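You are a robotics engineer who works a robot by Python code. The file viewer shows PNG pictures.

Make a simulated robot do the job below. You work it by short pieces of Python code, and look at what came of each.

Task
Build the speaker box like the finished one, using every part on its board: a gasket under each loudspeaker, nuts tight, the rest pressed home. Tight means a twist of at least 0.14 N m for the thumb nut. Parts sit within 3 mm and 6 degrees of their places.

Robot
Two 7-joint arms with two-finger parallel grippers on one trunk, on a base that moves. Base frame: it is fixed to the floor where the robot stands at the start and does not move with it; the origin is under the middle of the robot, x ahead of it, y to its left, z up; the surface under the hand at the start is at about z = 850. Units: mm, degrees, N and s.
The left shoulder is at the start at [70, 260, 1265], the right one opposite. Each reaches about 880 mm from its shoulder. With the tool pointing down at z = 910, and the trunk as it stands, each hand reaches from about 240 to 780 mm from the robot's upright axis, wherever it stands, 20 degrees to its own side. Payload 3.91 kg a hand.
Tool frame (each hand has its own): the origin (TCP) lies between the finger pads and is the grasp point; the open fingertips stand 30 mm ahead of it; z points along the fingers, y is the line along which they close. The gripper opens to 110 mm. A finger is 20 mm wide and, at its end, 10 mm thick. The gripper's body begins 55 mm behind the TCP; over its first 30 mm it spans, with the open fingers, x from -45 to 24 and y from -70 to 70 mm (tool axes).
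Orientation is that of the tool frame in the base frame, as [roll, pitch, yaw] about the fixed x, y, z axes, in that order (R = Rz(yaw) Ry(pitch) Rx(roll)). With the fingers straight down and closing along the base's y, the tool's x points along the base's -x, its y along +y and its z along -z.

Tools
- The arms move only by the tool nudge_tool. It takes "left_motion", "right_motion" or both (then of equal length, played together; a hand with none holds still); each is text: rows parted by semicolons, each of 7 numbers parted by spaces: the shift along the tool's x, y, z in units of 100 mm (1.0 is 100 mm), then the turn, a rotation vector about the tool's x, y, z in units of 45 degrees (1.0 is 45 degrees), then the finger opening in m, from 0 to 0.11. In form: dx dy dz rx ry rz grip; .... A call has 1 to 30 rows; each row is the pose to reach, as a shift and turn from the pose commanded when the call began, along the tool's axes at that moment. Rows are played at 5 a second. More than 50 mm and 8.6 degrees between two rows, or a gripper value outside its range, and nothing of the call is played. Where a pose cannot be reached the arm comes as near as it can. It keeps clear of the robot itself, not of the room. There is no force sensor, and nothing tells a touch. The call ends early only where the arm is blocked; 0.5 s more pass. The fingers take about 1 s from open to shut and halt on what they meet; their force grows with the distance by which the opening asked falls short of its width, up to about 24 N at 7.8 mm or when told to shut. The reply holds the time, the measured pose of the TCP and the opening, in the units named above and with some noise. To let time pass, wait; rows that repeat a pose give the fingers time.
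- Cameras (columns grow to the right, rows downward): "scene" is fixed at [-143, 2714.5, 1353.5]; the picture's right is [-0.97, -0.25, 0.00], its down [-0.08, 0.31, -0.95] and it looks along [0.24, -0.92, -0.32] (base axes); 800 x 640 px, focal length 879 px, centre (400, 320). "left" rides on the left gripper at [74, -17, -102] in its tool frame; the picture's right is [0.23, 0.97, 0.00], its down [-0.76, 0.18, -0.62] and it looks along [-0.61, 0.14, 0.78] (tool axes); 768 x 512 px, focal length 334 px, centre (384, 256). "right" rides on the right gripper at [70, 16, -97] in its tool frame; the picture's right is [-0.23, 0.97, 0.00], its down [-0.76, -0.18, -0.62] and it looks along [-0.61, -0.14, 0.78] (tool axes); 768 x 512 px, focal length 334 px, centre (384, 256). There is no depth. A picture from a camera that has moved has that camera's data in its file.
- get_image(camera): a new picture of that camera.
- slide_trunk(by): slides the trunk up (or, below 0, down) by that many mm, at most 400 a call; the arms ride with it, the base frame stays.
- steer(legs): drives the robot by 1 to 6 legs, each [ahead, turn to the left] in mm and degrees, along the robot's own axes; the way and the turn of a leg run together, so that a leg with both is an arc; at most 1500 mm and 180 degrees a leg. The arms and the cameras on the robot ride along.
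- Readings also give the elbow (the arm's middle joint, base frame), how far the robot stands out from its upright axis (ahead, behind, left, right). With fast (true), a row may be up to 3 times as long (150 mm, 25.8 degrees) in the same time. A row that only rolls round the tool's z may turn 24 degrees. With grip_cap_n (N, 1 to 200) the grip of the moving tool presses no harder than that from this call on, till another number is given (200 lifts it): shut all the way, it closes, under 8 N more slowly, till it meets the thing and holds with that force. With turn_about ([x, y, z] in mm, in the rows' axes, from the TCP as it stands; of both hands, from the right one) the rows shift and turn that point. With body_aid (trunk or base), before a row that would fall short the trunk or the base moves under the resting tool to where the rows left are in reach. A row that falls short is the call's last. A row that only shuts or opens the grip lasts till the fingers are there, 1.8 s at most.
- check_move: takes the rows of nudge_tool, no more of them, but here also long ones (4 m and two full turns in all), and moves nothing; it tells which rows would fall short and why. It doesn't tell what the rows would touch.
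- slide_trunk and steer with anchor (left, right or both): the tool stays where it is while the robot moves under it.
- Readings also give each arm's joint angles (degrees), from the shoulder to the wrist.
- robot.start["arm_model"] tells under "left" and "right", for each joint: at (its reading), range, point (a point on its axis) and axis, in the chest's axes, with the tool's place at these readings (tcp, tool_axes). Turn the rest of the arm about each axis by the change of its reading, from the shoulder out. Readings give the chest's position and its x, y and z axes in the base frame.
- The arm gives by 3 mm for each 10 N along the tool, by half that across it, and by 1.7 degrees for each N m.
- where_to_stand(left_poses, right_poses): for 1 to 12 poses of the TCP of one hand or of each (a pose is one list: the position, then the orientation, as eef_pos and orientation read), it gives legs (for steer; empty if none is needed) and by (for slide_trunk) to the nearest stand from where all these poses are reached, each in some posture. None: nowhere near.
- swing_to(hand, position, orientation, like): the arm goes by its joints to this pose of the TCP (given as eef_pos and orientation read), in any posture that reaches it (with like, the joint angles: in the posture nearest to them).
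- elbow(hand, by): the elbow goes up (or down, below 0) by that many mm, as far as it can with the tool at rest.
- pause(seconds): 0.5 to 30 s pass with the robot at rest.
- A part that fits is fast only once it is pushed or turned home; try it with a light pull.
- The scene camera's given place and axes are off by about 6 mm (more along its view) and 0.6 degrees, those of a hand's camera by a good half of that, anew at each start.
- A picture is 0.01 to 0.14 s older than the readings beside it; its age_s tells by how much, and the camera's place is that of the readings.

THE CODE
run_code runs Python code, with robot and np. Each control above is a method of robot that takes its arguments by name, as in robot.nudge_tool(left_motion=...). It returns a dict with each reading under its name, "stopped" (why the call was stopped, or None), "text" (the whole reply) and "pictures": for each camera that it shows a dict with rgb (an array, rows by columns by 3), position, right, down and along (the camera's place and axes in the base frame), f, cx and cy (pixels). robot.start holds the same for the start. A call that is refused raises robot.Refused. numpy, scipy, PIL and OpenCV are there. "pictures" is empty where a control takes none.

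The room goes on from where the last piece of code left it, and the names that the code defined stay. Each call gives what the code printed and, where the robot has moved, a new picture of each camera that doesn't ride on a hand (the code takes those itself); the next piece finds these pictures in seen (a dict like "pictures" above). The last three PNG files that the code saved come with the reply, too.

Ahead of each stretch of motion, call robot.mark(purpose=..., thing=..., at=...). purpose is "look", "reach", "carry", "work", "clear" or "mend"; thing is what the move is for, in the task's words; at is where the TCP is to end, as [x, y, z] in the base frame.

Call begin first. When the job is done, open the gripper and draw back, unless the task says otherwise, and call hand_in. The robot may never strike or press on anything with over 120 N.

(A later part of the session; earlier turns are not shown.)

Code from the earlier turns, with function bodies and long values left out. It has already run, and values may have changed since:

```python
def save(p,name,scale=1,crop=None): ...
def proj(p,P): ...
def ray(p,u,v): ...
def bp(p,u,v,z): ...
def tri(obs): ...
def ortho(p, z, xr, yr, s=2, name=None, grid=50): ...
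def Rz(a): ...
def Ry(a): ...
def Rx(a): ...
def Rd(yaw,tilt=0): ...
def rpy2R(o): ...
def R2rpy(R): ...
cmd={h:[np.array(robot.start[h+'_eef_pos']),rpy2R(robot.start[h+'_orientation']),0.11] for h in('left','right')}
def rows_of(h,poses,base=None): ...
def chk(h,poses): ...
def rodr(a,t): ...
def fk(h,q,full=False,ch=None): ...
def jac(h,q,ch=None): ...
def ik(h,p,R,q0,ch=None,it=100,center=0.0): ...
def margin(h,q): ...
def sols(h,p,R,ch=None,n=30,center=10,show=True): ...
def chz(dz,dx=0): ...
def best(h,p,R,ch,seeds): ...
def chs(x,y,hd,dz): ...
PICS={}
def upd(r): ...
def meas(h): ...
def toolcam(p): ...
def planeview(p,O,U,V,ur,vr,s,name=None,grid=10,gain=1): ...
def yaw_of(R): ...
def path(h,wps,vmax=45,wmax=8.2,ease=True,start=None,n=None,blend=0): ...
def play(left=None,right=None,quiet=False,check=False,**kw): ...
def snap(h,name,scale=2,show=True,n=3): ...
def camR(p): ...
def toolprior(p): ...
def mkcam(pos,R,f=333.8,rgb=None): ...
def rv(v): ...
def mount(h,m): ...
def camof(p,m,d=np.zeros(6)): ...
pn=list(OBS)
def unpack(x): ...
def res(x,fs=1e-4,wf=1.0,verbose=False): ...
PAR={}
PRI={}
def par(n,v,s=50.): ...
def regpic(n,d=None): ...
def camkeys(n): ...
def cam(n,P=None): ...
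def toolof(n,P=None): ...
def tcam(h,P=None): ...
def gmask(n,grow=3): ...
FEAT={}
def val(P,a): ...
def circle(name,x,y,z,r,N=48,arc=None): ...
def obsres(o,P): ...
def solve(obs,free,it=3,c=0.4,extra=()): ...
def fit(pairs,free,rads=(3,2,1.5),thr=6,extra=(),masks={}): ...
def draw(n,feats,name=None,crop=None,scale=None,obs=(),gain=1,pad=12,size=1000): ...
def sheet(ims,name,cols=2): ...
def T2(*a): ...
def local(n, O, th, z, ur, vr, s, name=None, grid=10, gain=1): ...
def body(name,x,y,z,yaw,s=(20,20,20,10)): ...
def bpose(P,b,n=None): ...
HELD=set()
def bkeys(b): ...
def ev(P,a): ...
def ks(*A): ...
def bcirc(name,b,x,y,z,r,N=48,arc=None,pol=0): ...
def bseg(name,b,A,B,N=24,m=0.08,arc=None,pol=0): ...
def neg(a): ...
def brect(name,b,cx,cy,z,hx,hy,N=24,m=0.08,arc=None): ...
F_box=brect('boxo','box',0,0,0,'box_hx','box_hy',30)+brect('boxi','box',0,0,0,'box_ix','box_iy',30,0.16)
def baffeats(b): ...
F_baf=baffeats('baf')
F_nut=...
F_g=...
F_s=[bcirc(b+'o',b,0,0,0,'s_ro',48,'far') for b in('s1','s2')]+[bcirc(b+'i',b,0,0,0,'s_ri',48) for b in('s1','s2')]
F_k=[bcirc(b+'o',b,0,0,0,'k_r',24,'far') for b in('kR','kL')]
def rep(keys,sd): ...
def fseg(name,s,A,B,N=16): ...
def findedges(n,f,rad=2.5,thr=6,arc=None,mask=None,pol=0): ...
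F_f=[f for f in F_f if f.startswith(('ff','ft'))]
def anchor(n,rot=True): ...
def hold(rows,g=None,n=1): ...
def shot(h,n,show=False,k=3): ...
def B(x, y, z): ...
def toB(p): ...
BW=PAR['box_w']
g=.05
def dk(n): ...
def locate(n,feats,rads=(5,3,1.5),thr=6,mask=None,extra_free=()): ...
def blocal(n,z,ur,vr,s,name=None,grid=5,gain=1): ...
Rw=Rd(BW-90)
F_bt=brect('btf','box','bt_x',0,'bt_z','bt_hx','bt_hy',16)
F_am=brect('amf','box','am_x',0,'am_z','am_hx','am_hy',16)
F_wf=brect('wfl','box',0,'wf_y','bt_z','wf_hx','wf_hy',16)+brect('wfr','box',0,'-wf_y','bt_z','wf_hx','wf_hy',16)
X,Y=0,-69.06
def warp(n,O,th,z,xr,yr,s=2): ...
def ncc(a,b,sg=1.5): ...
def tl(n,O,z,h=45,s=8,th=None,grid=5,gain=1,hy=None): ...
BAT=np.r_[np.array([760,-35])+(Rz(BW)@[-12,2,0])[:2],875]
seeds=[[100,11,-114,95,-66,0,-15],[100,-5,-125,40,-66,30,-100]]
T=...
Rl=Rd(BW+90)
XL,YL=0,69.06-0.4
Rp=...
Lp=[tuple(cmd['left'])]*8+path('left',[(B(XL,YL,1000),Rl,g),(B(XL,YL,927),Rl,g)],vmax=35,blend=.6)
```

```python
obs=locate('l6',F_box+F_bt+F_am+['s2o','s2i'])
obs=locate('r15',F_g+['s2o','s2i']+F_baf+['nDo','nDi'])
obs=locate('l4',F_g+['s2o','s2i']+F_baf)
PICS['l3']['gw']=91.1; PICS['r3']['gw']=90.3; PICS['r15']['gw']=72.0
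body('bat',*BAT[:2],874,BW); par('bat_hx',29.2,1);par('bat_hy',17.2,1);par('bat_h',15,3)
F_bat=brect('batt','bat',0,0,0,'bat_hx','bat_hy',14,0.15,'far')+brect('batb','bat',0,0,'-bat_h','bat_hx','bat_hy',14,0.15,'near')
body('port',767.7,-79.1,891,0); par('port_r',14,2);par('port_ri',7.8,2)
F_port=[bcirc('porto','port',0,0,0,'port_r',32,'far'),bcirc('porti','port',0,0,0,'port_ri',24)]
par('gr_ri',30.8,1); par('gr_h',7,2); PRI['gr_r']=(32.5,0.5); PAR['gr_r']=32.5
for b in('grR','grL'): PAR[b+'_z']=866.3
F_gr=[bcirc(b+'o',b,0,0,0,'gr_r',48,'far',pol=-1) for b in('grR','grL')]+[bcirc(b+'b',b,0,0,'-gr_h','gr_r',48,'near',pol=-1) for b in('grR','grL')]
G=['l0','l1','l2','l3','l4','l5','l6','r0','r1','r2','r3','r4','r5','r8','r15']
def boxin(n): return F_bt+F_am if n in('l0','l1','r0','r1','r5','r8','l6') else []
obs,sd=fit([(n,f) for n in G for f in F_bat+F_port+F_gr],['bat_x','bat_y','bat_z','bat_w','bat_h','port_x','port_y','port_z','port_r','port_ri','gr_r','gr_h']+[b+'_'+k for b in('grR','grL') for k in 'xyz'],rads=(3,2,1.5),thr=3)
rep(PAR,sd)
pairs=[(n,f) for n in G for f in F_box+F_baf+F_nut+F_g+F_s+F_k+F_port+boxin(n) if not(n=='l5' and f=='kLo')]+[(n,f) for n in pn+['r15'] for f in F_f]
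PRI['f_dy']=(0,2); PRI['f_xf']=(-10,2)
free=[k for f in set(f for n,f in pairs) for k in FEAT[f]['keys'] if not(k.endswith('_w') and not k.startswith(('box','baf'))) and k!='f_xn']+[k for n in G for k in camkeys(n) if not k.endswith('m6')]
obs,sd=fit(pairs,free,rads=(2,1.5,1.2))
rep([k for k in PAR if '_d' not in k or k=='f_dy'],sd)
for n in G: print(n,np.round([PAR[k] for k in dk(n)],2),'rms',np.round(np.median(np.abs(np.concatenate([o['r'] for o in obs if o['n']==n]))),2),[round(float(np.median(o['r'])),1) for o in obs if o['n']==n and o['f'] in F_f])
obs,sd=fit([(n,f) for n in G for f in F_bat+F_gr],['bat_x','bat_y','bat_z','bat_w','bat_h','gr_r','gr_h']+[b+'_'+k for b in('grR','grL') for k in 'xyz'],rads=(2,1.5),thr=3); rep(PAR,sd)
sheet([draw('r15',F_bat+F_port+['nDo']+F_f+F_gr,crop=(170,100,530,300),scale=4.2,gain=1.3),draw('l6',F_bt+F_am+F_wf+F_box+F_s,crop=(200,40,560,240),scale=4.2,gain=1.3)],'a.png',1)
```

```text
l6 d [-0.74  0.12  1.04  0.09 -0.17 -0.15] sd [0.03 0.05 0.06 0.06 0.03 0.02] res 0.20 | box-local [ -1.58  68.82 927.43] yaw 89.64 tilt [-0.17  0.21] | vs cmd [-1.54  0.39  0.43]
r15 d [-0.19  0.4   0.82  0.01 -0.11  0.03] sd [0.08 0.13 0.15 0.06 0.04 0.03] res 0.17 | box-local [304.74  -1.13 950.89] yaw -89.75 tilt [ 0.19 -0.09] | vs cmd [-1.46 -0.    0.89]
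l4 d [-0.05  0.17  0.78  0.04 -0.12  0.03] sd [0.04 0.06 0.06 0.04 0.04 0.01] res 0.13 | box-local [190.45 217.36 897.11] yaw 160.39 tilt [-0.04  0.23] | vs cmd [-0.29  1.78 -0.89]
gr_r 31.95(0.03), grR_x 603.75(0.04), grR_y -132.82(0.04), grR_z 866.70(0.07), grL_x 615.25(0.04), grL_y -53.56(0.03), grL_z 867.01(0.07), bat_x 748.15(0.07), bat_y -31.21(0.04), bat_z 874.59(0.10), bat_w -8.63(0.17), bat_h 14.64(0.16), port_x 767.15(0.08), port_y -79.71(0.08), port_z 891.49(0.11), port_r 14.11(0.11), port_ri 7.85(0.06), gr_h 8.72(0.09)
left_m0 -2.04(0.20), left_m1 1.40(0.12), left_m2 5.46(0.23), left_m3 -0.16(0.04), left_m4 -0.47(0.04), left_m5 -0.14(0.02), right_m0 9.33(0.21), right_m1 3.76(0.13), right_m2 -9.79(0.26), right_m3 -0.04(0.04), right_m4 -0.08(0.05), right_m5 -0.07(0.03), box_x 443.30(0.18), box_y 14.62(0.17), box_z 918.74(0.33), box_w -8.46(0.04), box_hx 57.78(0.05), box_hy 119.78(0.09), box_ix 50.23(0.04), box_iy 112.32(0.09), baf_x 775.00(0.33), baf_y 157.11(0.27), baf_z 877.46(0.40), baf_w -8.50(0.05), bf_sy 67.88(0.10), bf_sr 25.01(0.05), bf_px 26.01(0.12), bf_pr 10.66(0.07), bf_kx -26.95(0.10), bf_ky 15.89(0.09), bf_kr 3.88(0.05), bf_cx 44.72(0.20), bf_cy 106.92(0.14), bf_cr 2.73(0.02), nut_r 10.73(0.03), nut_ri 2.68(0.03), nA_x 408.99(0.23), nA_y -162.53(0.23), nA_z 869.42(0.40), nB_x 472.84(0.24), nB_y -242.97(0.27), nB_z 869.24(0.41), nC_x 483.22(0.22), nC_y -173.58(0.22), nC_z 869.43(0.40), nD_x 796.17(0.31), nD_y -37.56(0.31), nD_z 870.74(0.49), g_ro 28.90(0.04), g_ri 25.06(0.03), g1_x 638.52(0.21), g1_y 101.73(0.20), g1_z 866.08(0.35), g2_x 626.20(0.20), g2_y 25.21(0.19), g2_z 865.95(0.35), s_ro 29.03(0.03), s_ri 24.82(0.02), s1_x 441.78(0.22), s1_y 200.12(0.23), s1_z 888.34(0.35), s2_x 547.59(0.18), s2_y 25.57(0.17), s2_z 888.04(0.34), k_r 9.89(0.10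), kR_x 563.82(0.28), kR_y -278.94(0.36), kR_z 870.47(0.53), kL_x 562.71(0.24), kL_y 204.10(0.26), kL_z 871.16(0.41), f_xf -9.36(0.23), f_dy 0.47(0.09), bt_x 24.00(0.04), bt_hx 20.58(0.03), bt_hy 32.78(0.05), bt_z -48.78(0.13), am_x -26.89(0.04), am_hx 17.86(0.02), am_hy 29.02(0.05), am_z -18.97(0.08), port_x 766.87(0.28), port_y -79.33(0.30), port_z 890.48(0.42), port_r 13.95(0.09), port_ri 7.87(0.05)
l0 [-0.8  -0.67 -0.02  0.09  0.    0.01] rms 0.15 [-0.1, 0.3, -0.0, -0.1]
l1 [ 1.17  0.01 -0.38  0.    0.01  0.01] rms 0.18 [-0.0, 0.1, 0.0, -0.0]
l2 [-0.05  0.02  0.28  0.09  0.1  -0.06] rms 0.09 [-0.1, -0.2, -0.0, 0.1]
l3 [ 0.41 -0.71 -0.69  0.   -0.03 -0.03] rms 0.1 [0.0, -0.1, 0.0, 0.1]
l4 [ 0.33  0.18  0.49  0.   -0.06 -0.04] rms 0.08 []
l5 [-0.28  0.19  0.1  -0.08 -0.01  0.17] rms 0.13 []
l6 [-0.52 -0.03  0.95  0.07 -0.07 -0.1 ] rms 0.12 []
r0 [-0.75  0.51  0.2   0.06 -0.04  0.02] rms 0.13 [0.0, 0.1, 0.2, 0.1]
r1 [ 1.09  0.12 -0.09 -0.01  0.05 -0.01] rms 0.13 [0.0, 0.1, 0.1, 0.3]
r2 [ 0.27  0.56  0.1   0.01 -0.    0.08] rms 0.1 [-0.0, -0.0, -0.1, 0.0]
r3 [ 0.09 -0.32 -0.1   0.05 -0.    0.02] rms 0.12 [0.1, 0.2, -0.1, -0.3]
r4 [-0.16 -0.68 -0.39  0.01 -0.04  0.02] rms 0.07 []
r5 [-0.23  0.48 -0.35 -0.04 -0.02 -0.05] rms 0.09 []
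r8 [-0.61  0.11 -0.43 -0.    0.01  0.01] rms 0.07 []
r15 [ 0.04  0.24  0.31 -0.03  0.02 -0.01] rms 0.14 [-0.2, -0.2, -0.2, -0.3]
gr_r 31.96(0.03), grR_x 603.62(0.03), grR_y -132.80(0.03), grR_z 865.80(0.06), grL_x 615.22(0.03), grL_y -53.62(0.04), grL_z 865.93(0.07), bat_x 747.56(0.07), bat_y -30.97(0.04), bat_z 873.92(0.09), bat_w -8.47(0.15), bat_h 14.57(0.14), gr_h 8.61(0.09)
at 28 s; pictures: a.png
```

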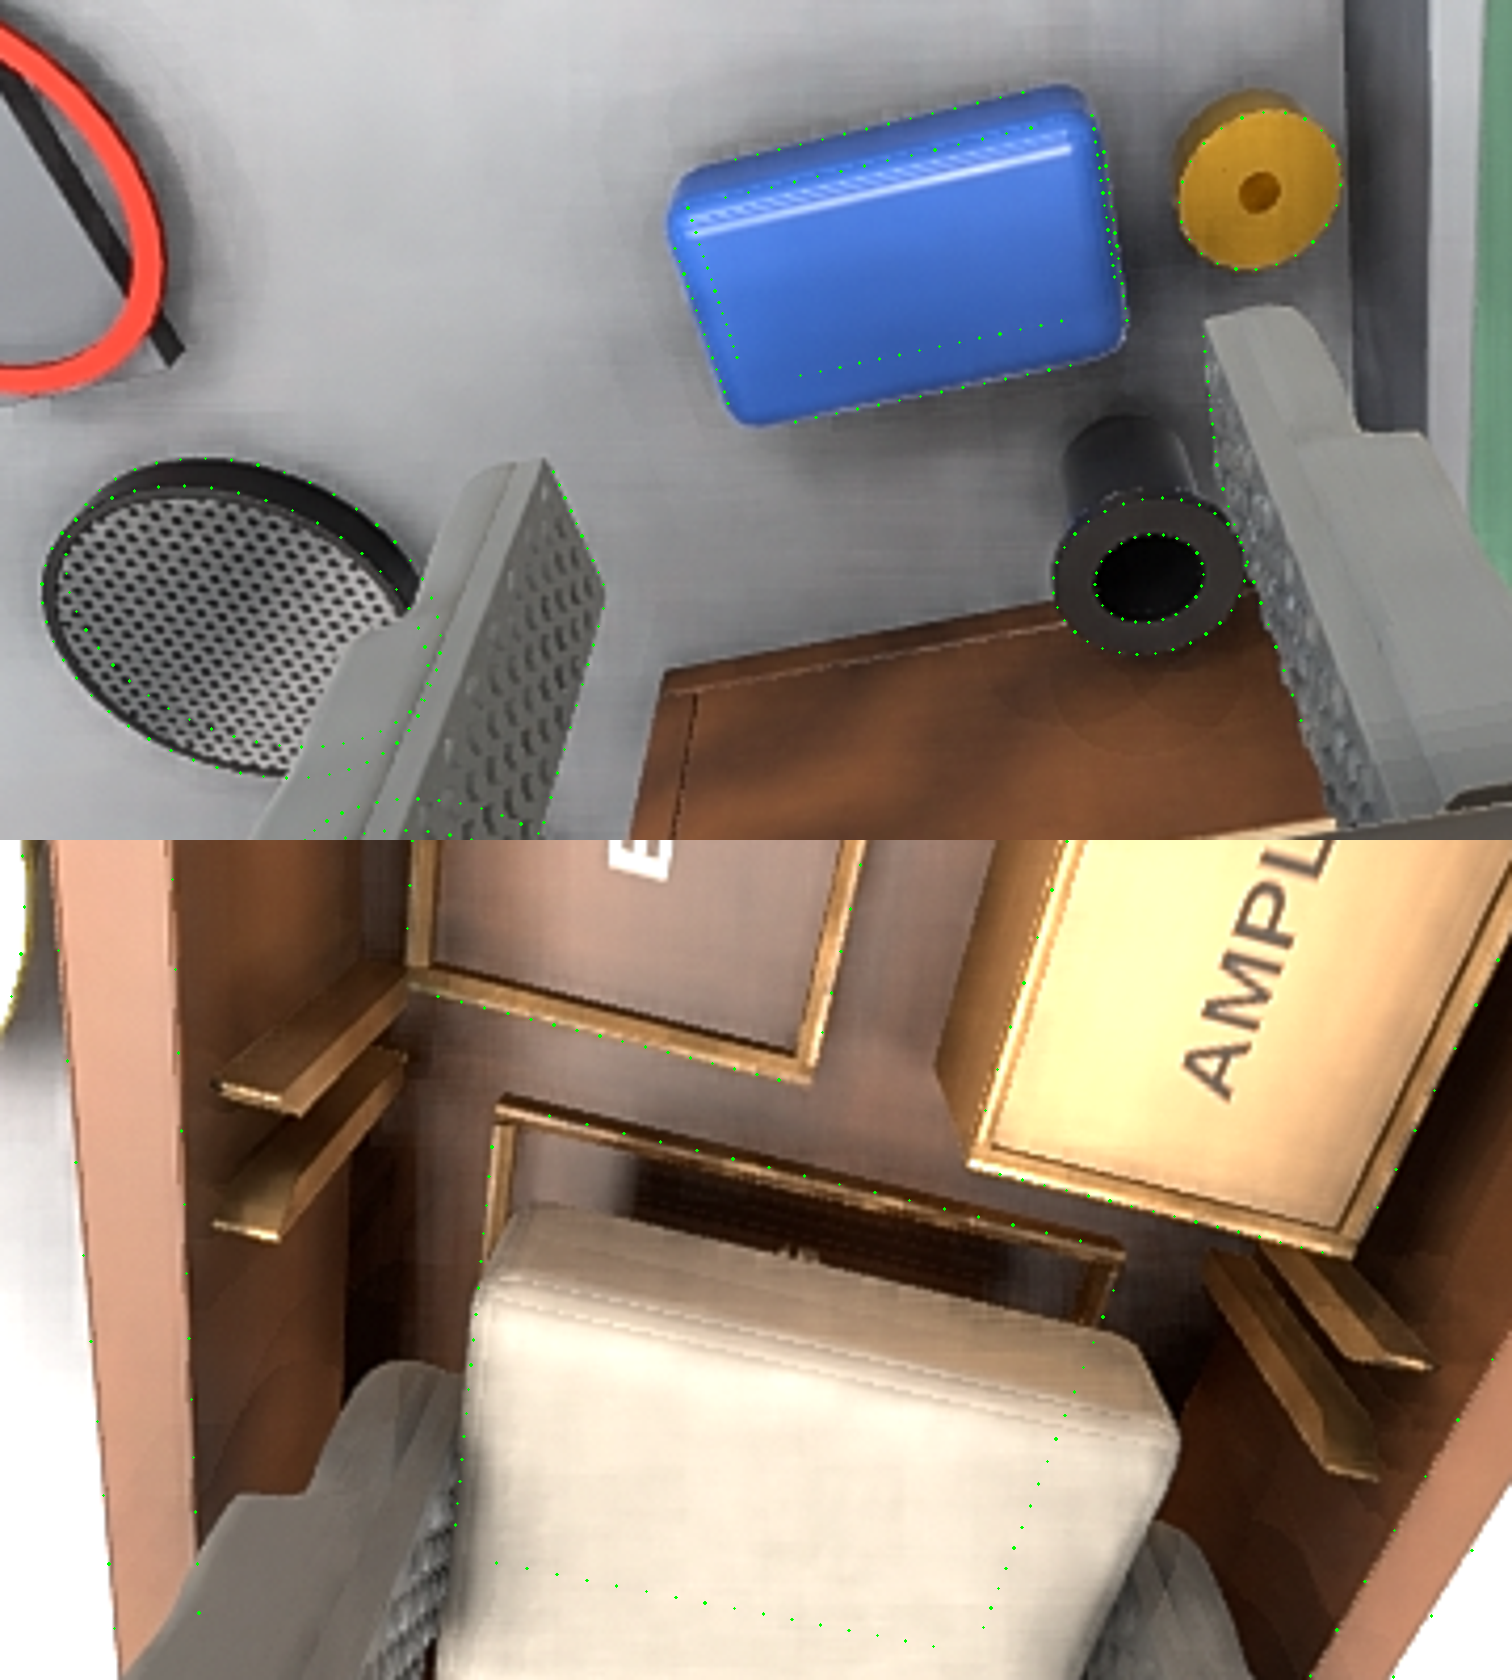

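```python
BW=PAR['box_w']; ZB=857.3; ZF=865.2; ZT=PAR['box_z']
for b,n in(('hwR','r5'),('hwL','l6')):
    PAR[b+'_z']=-20
    fs=brect(b+'t',b,0,0,0,'w_hx','w_hy',16,0.15,'far')
    for f in fs: FEAT[f]['nomask']=True
    obs,sd=fit([(n,f) for f in fs],bkeys(b),rads=(3,2,1.5),thr=3); rep(PAR,sd)
    draw(n,fs,b+'.png',obs=obs,size=700,pad=25)
for n in('l6','r15'):
    p,R=toolof(n); print(n,np.round(toB(p),2),yaw_of(R)-BW,np.degrees(R[:2,2]))
```

```text
hwR_x -0.00(0.13), hwR_y 0.17(0.05), hwR_z -19.30(0.14), hwR_w 90.06(0.15)
hwL_x -0.99(0.11), hwL_y -0.06(0.04), hwL_z -17.24(0.12), hwL_w 89.96(0.13)
l6 [ -1.47  68.85 927.34] 89.73191693329942 [-0.26979989  0.17812326]
r15 [304.91  -0.92 950.38] -89.7522387707415 [ 0.05853905 -0.13335864]
at 28 s; pictures: hwR.png, hwL.png
```

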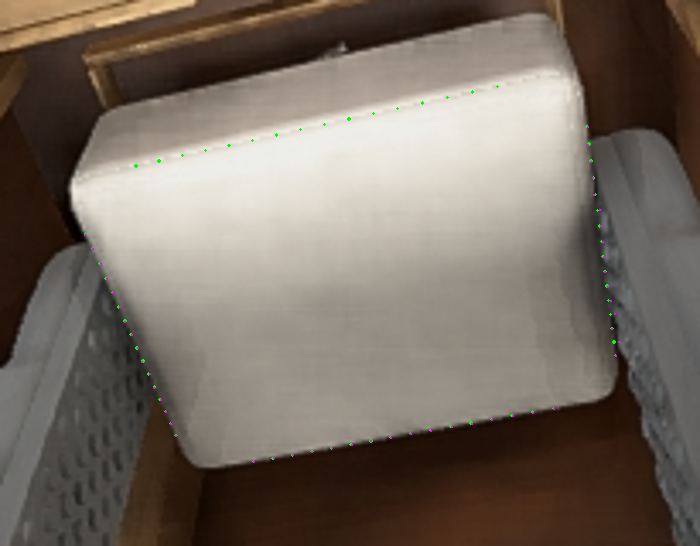

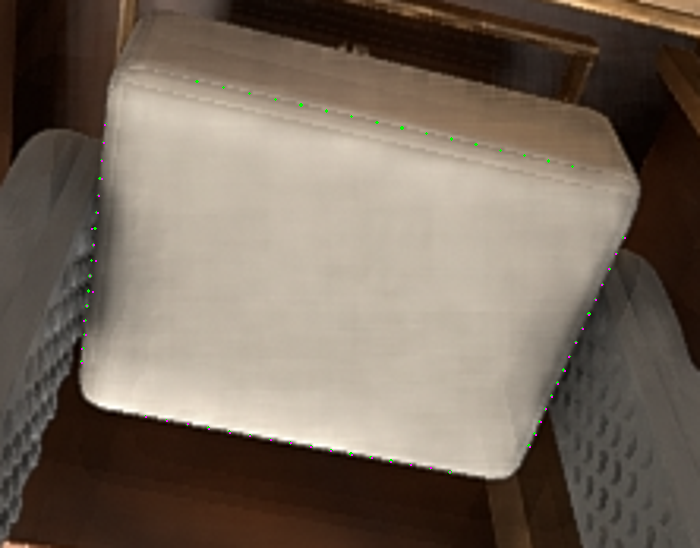

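```python
anchor('l6'); anchor('r15')
Rl=Rd(BW+90); Rw=Rd(BW-90); XL,YL=0,69.9
Lp=[(B(XL,YL,z),Rl,g) for z in (919,911,906,902.5,899.5)]
Gb=np.array([747.6,-31.0,900.5])
Rp=[(Gb+[0,0,z],Rw,.070) for z in (38,20,8,2,0)]
robot.mark(purpose='work',thing='left wadding block: press home (right hand reaches for the battery)',at=list(B(XL,YL,903)))
play(Lp,Rp)
shot('left','l7'); shot('right','r16')
obs=locate('l7',F_box+F_bt+F_am+['s2o','s2i']); obs=locate('r16',F_g+['s2o','s2i']+F_baf+['nDo','nDi']+F_port+F_gr)
sheet([draw('l7',[],crop=(280,90,500,290),scale=3.6,gain=1.3),draw('r16',[],crop=(270,130,510,330),scale=3.6,gain=1.5)],'a.png',2)
```

```text
anchor left [-1.33  0.23  0.34] [ 0.18  0.27 -0.3 ]
anchor right [-1.24 -0.16  0.38] [-0.13 -0.06  0.21]
left t 30.3 pos [454.   82.6 903.8] err [ 0.4 -1.2  4.3] rot err [-0.01 -0.1   0.06] yaw 81.6 grip 63.1 q [93.3, 6.4, -117.9, 122.4, -64.7, -11.5, -75.8]
right t 30.3 pos [748.7 -30.9 900. ] err [ 1.1  0.1 -0.5] rot err [-0.14 -0.28 -0.24] yaw -98.7 grip 70.3 q [86.1, -19.6, -145.5, 25.2, -55.4, 44.7, -110.1]
l7 d [-0.35  0.57  0.62  0.11 -0.02 -0.08] sd [0.02 0.02 0.04 0.05 0.03 0.02] res 0.12 | box-local [  0.15  69.85 904.33] yaw 89.93 tilt [0.16 0.13] | vs cmd [ 0.14 -0.07  4.83]
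r16 d [-0.59 -0.21  0.67 -0.09  0.08  0.01] sd [0.05 0.06 0.08 0.04 0.03 0.02] res 0.12 | box-local [308.39  -0.28 901.03] yaw -90.22 tilt [ 0.16 -0.17] | vs cmd [ 0.69 -0.03  0.53]
at 30 s; pictures: scene, a.png
```

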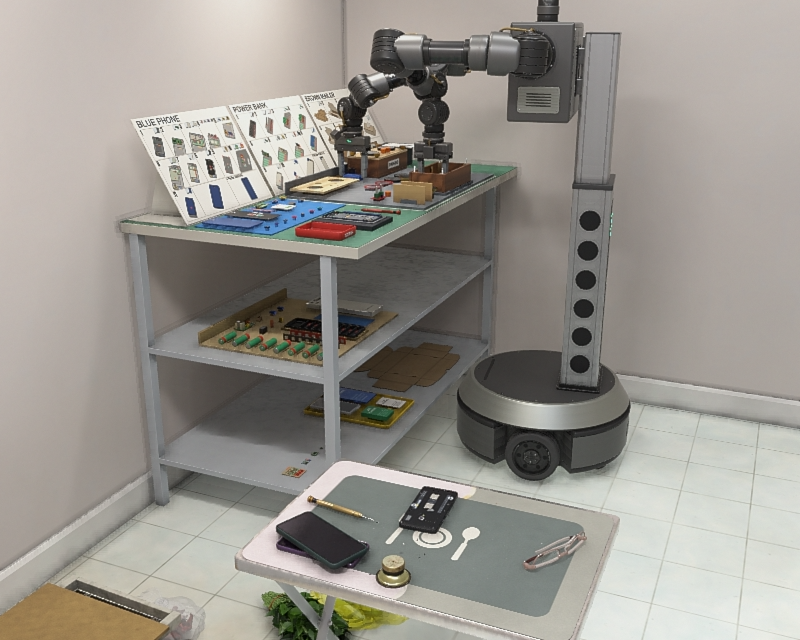

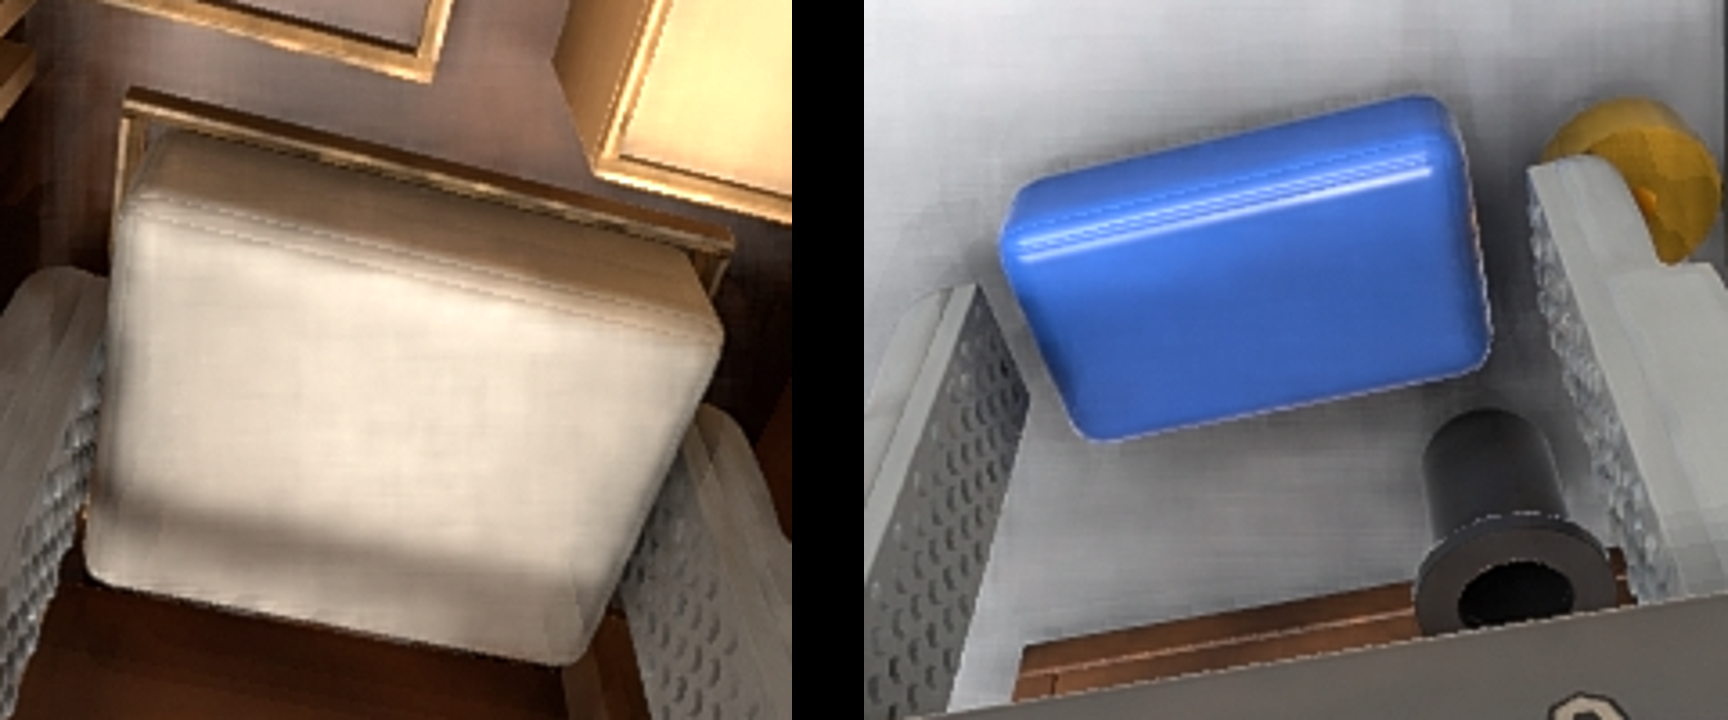

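```python
robot.mark(purpose='reach',thing='battery (left hand lets go of the wadding)',at=list(Gb))
Gb2=Gb+[-0.5,0,-0.7]
play([(B(XL,YL,903.8),Rl,g),(B(XL,YL,903.8),Rl,.0675)],[(Gb2,Rw,.070),(Gb2,Rw,.046)])
shot('right','r17')
T2('l3',(622,600),'l1',(929,476),'l5',(632,522))
T2('l3',(702,594),'l1',(891,461),'l2',(722,418))
T2('l3',(602,512),'l2',(692,451),'l1',(932,462))
T2('l3',(729,503),'l2',(699,364),'l1',(866,447))
O=[575,265]
sheet([tl(n,O,z,36,7,grid=10,gain=g_) for z in(862,876) for n,g_ in(('l1',1),('l2',1.2),('l3',1))],'a.png',3)
draw('r17',[],'b.png',crop=(270,130,510,330),scale=3.6,gain=1.5)
```

```text
left t 31.3 pos [454.   83.3 902.1] err [ 0.4 -0.5 -1.7] rot err [ 0.08 -0.11  0.06] yaw 81.6 grip 67.8 q [93.1, 6.2, -117.9, 122.3, -64.7, -11.7, -75.7]
right t 31.3 pos [749.  -30.7 900.1] err [1.9 0.3 0.3] rot err [-0.16 -0.38 -0.24] yaw -98.7 grip 59.4 q [86.4, -19.2, -144.0, 25.9, -56.3, 43.2, -110.6]
[574.4 283.9 900.4] [[0.7, -0.4], [0.5, 0.7], [0.7, -0.7]]
[569.1 252.5 899.4] [[1.3, -0.9], [1.0, 1.0], [0.8, -0.8]]
[589.2 298.  858.8] [[-2.8, -0.5], [3.2, -1.6], [-0.8, 1.6]]
[582.8 240.2 863.4] [[0.2, -0.6], [0.9, -0.4], [0.3, 0.6]]
at 31 s; pictures: scene, a.png, b.png
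```

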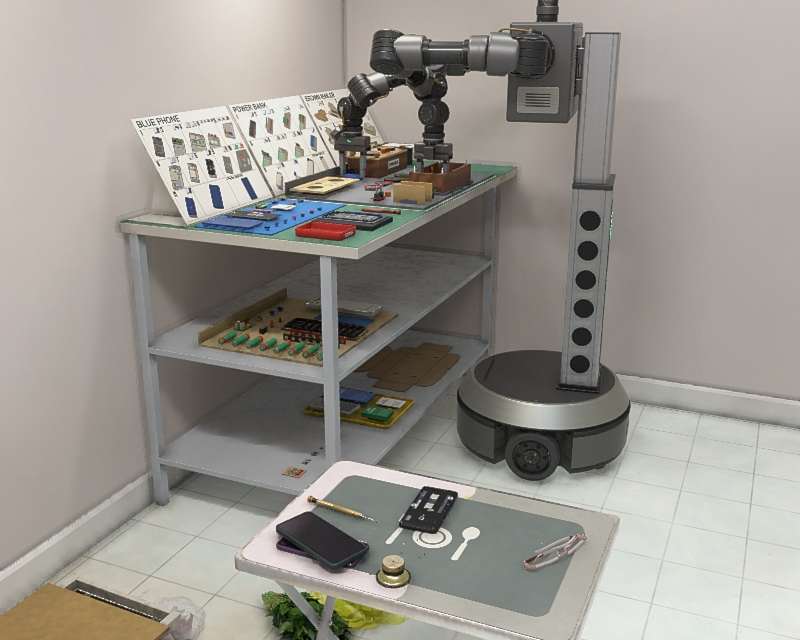

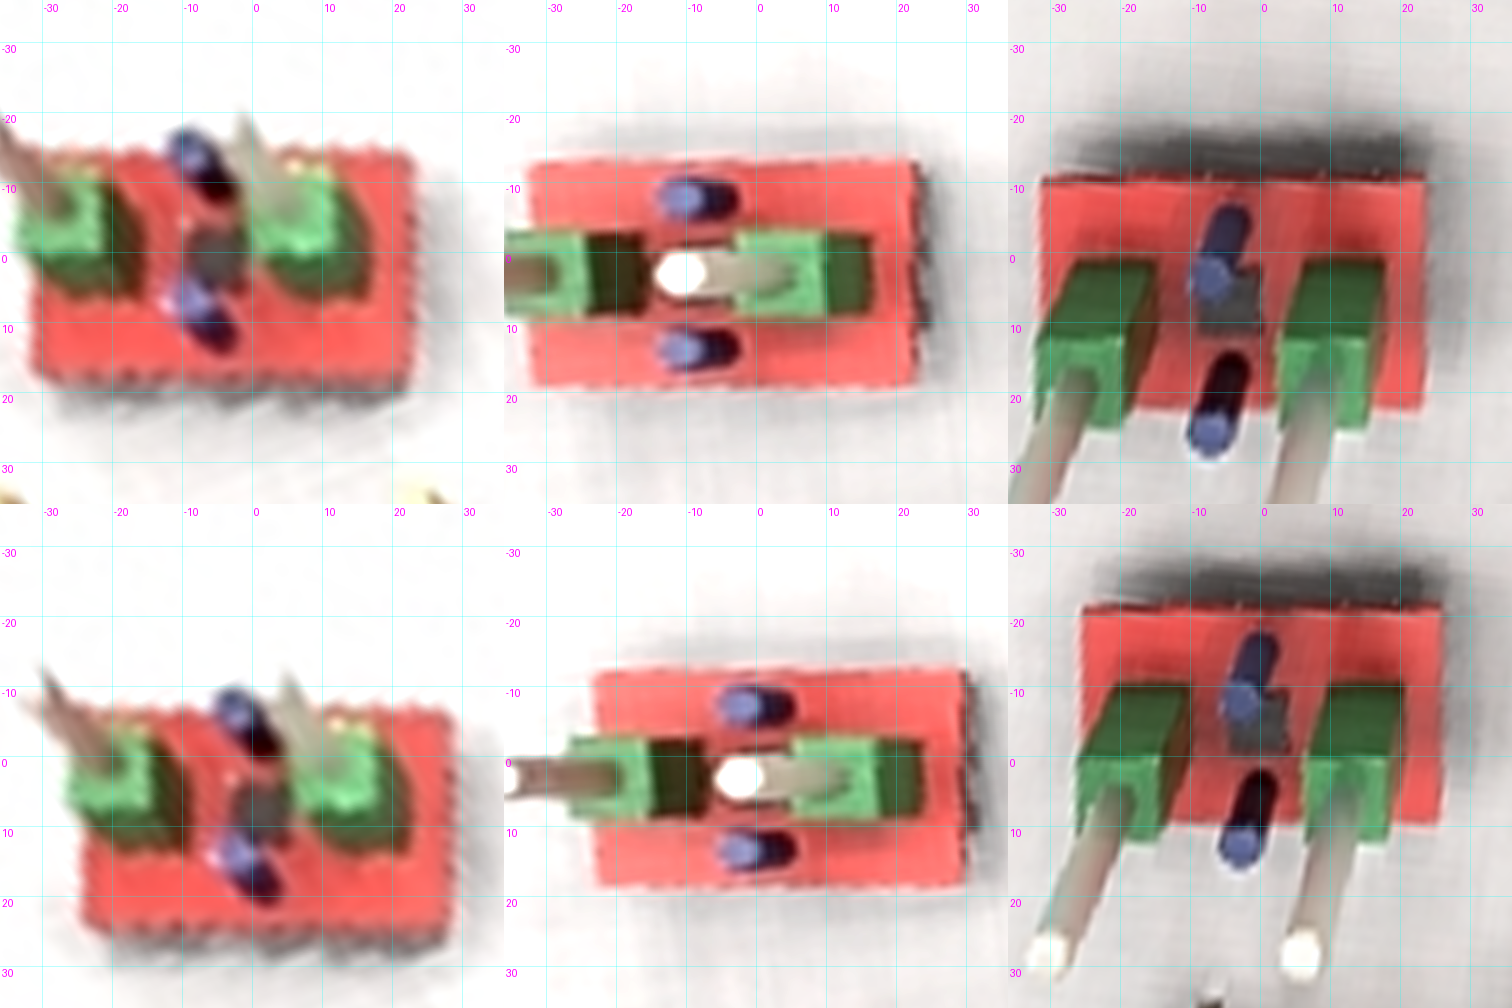

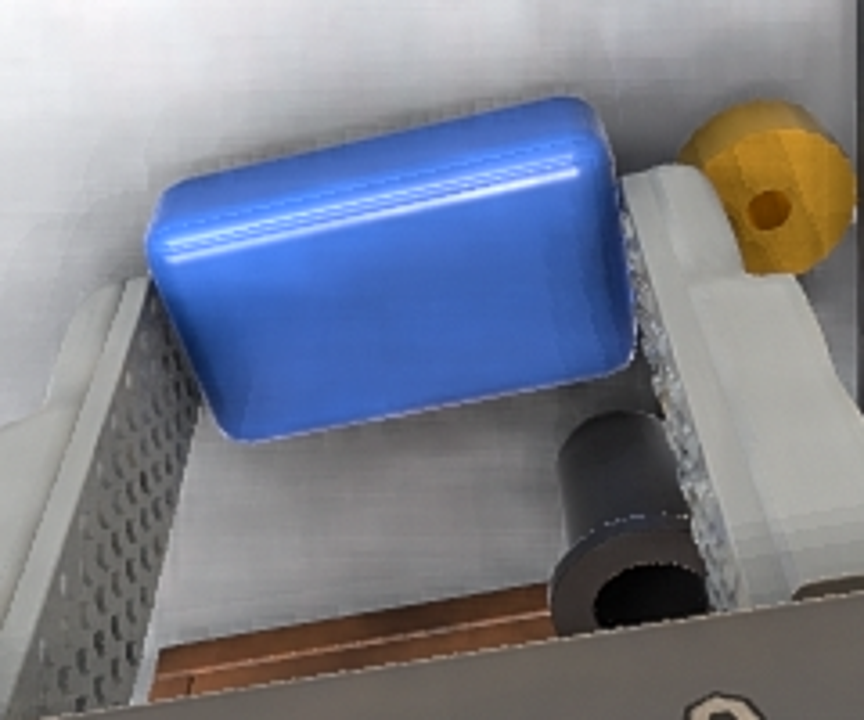

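```python
AMP=np.r_[np.array([575,265])+(Rz(BW)@[-3,3.3,0])[:2],864.5]
gb=.046; Rf=Rd(BW+180)
Lp=[(B(XL,YL,910),Rl,.0675),(B(XL,YL,926),Rl,.0675),(B(XL,YL,955),Rl,.0675)]
Lp+=path('left',[(B(XL,YL+5,985),Rd(BW+93),.0675),([555,245,985],Rd(BW+168),.062),([*AMP[:2],950],Rf,.06)],start=Lp[-1],vmax=40,blend=.7)
Rp=[(Gb2+[0,0,4],Rw,gb),(Gb2+[-1,0,18],Rw,gb),(Gb2+[-8,0,48],Rw,gb)]
Rp+=path('right',[([715,-28,985],Rd(BW-98),gb),(B(40,0,990),Rd(BW-176),gb),(B(24,0,975),Rf,gb),(B(24,0,925),Rf,gb)],start=Rp[-1],vmax=35,blend=.6)
print(len(Lp),len(Rp)); play(Lp,Rp,check=True)
robot.mark(purpose='carry',thing='battery (left hand reaches for the amplifier)',at=list(B(24,0,925)))
play(Lp,Rp)
shot('right','r18',True); shot('left','l8',True)
```

```text
16 18
check: every row is in reach
left t 36.0 pos [573.1 269.7 949. ] err [ 0.6  1.  -1. ] rot err [-0.13 -0.18  0.26] yaw 171.8 grip 60.0 q [99.7, 36.4, -117.6, 111.0, -66.8, -0.5, -25.6]
right t 36.0 pos [469.   11.5 926.3] err [2.  0.4 1.3] rot err [-0.07  0.21  0.26] yaw 171.8 grip 59.4 q [94.6, -5.9, -112.1, 109.0, -67.2, -2.6, 31.7]
at 36 s; pictures: scene, r18.png, l8.png
```

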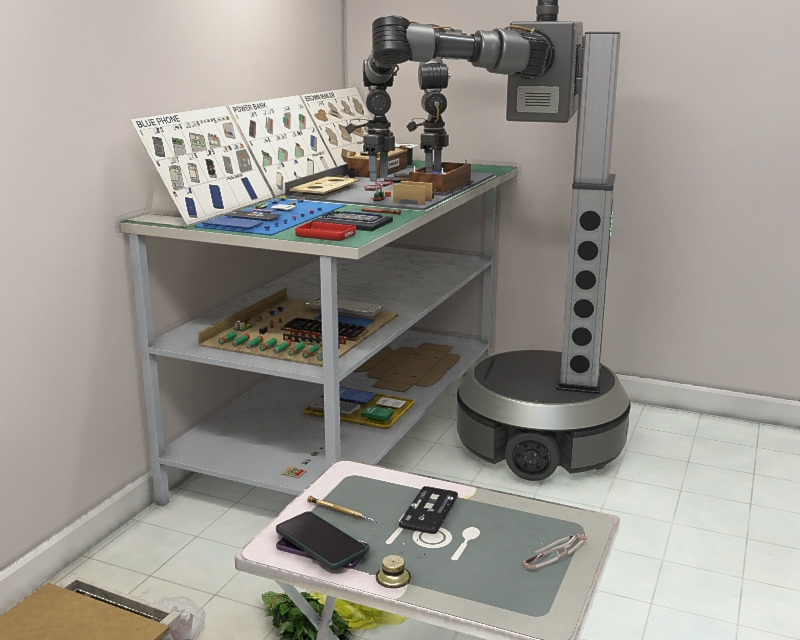

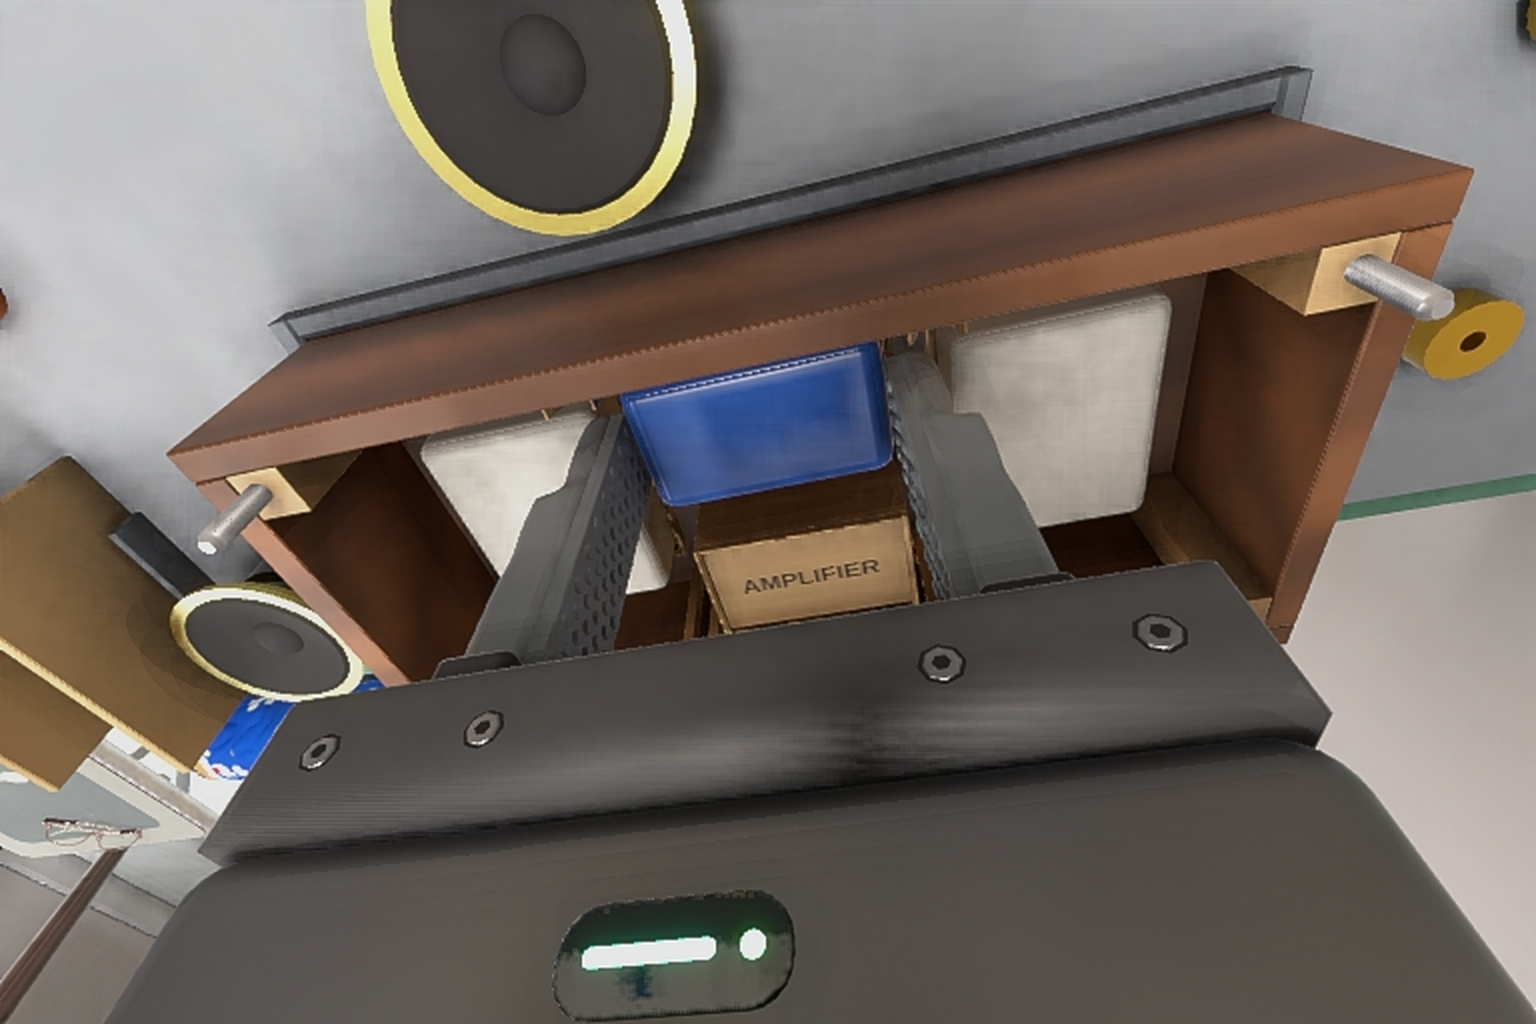

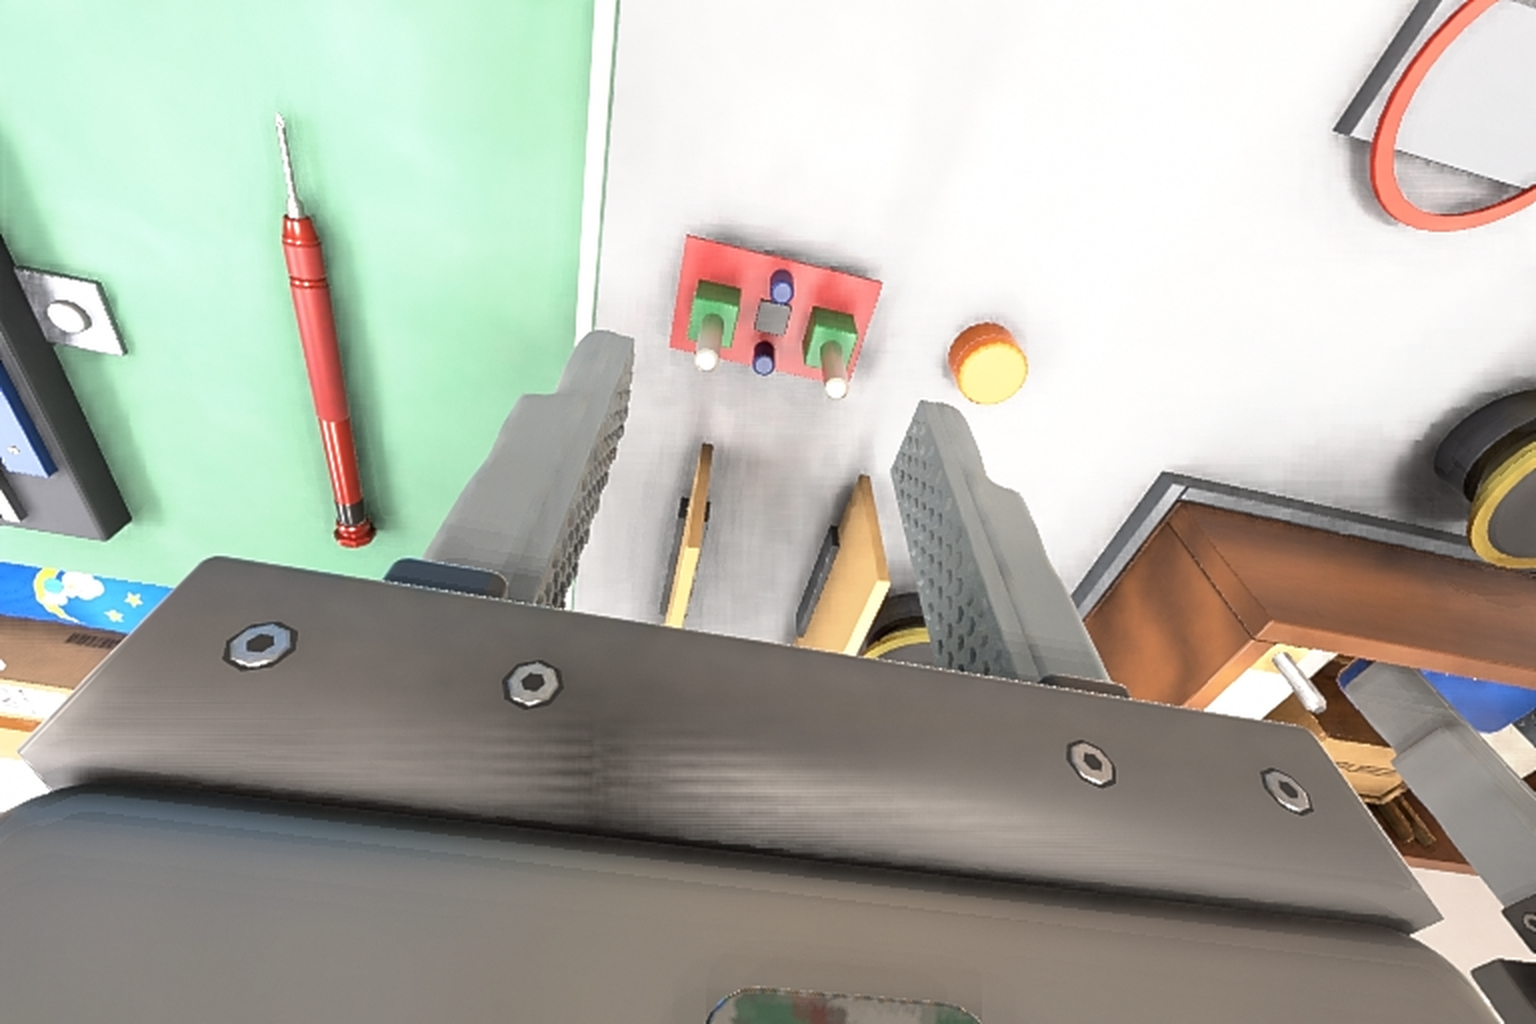

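```python
obs=locate('r18',F_box+F_am+F_s+['nCo','nCi'])
obs2=locate('l8',F_box+F_s+F_g+['kLo'])
def held(b,x,y,z,w,s=(5,5,5,3)):
    HELD.add(b); body(b,x,y,z,w,s)
held('hb',0,0,-26.3,90)
fs=brect('hbt','hb',0,0,0,'bat_hx','bat_hy',14,0.15,'far')+brect('hbb','hb',0,0,'-bat_h','bat_hx','bat_hy',14,0.15,'near')
for f in fs: FEAT[f]['nomask']=True
o3,sd=fit([('r17',f) for f in fs],bkeys('hb'),rads=(3,2,1.5),thr=3); rep(PAR,sd)
o3,sd=fit([('r18',f) for f in fs[:4]],bkeys('hb'),rads=(3,2,1.5),thr=3); rep(PAR,sd)
body('amp',*AMP,BW); par('a_hx',15.5,2);par('a_hy',26.5,2);par('a_pz',13,3);par('a_sz',35.5,3);par('a_py',16,1);par('a_ph',6,1);par('a_sr',3,1)
def ampfeats(b):
    return brect(b+'b',b,0,0,0,'a_hx','a_hy',12,0.08)+brect(b+'p1',b,0,'a_py','a_pz','a_ph','a_ph',5,0.2)+brect(b+'p2',b,0,'-a_py','a_pz','a_ph','a_ph',5,0.2)
F_amp=ampfeats('amp')
o4,sd=fit([(n,f) for n in('l1','l2','l3','l8') for f in F_amp],bkeys('amp')+['a_hx','a_hy','a_pz','a_py','a_ph'],rads=(2.5,1.5,1.2)); rep(PAR,sd)
T2('l3',(622,600),'l8',(705,360),'l5',(632,522)); T2('l3',(702,594),'l8',(836,388),'l2',(722,418))
sheet([draw('r18',fs+F_box+F_am,crop=(270,150,490,330),scale=3.6,gain=1.5),draw('l8',F_amp,crop=(320,105,455,215),scale=5.8)],'a.png',2)
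```

```text
r18 d [-1.04  1.22  0.23  0.06  0.04  0.01] sd [0.02 0.04 0.02 0.01 0.04 0.01] res 0.19 | box-local [ 25.29   2.05 926.87] yaw 180.24 tilt [-0.25  0.  ] | vs cmd [1.58 1.83 1.87]
l8 d [-0.11  0.14  0.46  0.15 -0.07 -0.08] sd [0.15 0.09 0.18 0.04 0.05 0.03] res 0.13 | box-local [ 90.69 270.38 949.06] yaw 180.16 tilt [0.24 0.08] | vs cmd [ 0.28  0.01 -0.94]
hb_x 0.42(0.12), hb_y 0.23(0.06), hb_z -27.09(0.19), hb_w 90.24(0.19)
hb_x -0.64(0.15), hb_y 0.14(0.05), hb_z -25.82(0.19), hb_w 90.23(0.21)
amp_x 572.25(0.05), amp_y 268.45(0.03), amp_z 865.62(0.10), amp_w -8.39(0.11), a_hx 15.98(0.04), a_hy 27.09(0.04), a_pz 13.92(0.13), a_py 16.06(0.05), a_ph 5.94(0.04)
[574.8 284.4 900.9] [[-0.2, -0.1], [0.6, -0.1], [0.2, 0.2]]
[569.9 252.9 900.8] [[0.3, -0.2], [-0.2, 0.1], [-0.0, 0.2]]
at 36 s; pictures: a.png
```

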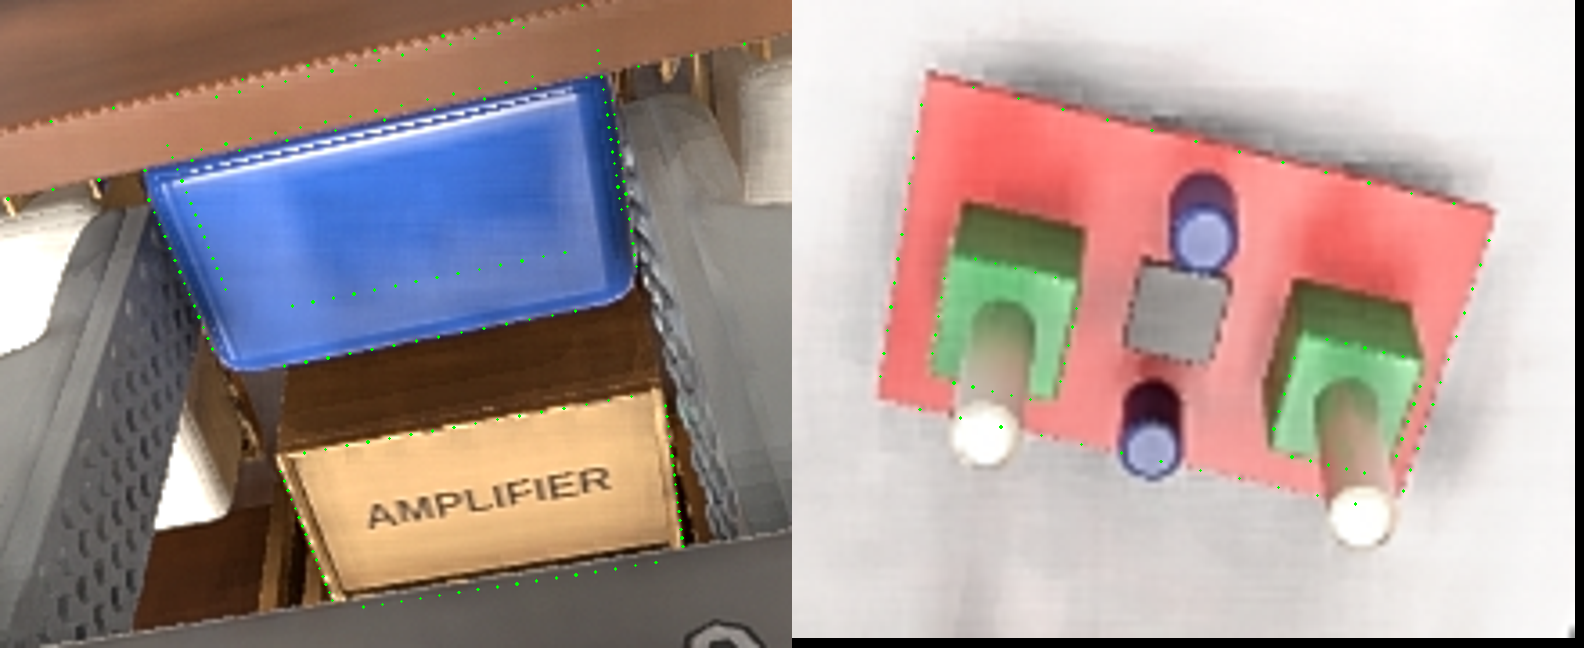

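```python
obs=locate('r18',F_s+['nCo','nCi'])
obs=locate('r18',F_box+F_am)
print([(o['f'],round(float(np.median(o['r'])),2),len(o['r'])) for o in obs])
par('st_x',44.9,1);par('st_y',106.9,1);par('st_z',18,2);par('st_r',2.5,.5)
T2('r18',(1436,303),'r1',(969,249),'l1',(357,236)); T2('r18',(206,546),'r1',(1414,211),'l2',(885,113),'l8',(1318,706))
T2('l5',(1354,97),'l2',(1136,153),'l1',(781,225)); T2('r1',(992,28),'l1',(359,53),'r0',(995,243))
print(B(45,-107,0),B(45,107,0),B(-45,107,0),B(-45,-107,0))
draw('r18',F_box+F_am+F_s+['nCo','nCi'],'a.png',crop=(0,0,768,360),scale=2,gain=1.2)
```

```text
r18 d [-1.02  1.2   0.28  0.06  0.01  0.01] sd [0.06 0.06 0.19 0.05 0.07 0.02] res 0.10 | box-local [ 25.31   2.03 926.92] yaw 180.25 tilt [-0.22  0.  ] | vs cmd [1.6  1.82 1.92]
r18 d [-1.13  1.15  0.15  0.09  0.15 -0.01] sd [0.04 0.09 0.03 0.04 0.05 0.03] res 0.29 | box-local [ 25.21   1.97 926.79] yaw 180.22 tilt [-0.37  0.03] | vs cmd [1.49 1.77 1.79]
[('boxo0', -0.27, 30), ('boxo1', 0.03, 18), ('boxo3', -0.04, 19), ('boxi0', 0.08, 30), ('boxi1', 0.09, 22), ('boxi3', 0.24, 22), ('amf0', 0.51, 16), ('amf1', -0.18, 13), ('amf3', -0.26, 11)]
[472.  -98.2 934.7] [[-0.8, 0.5], [-0.1, -0.1], [-0.1, 0.2]]
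[503.8 113.5 935.8] [[2.4, -0.7], [-0.1, 1.1], [0.5, 0.6], [-0.5, 0.3]]
[413.5 127.1 933.8] [[-1.4, 1.3], [0.5, -0.0], [-0.4, -0.0]]
[382.8 -84.8 934. ] [[-0.3, 0.4], [0.1, -0.8], [0.2, 0.4]]
[472.07077835 -97.83648754   0.        ] [503.55886291 113.83424859   0.        ] [414.53845986 127.07690097   0.        ] [383.05037531 -84.59383515   0.        ]
at 36 s; pictures: a.png
```

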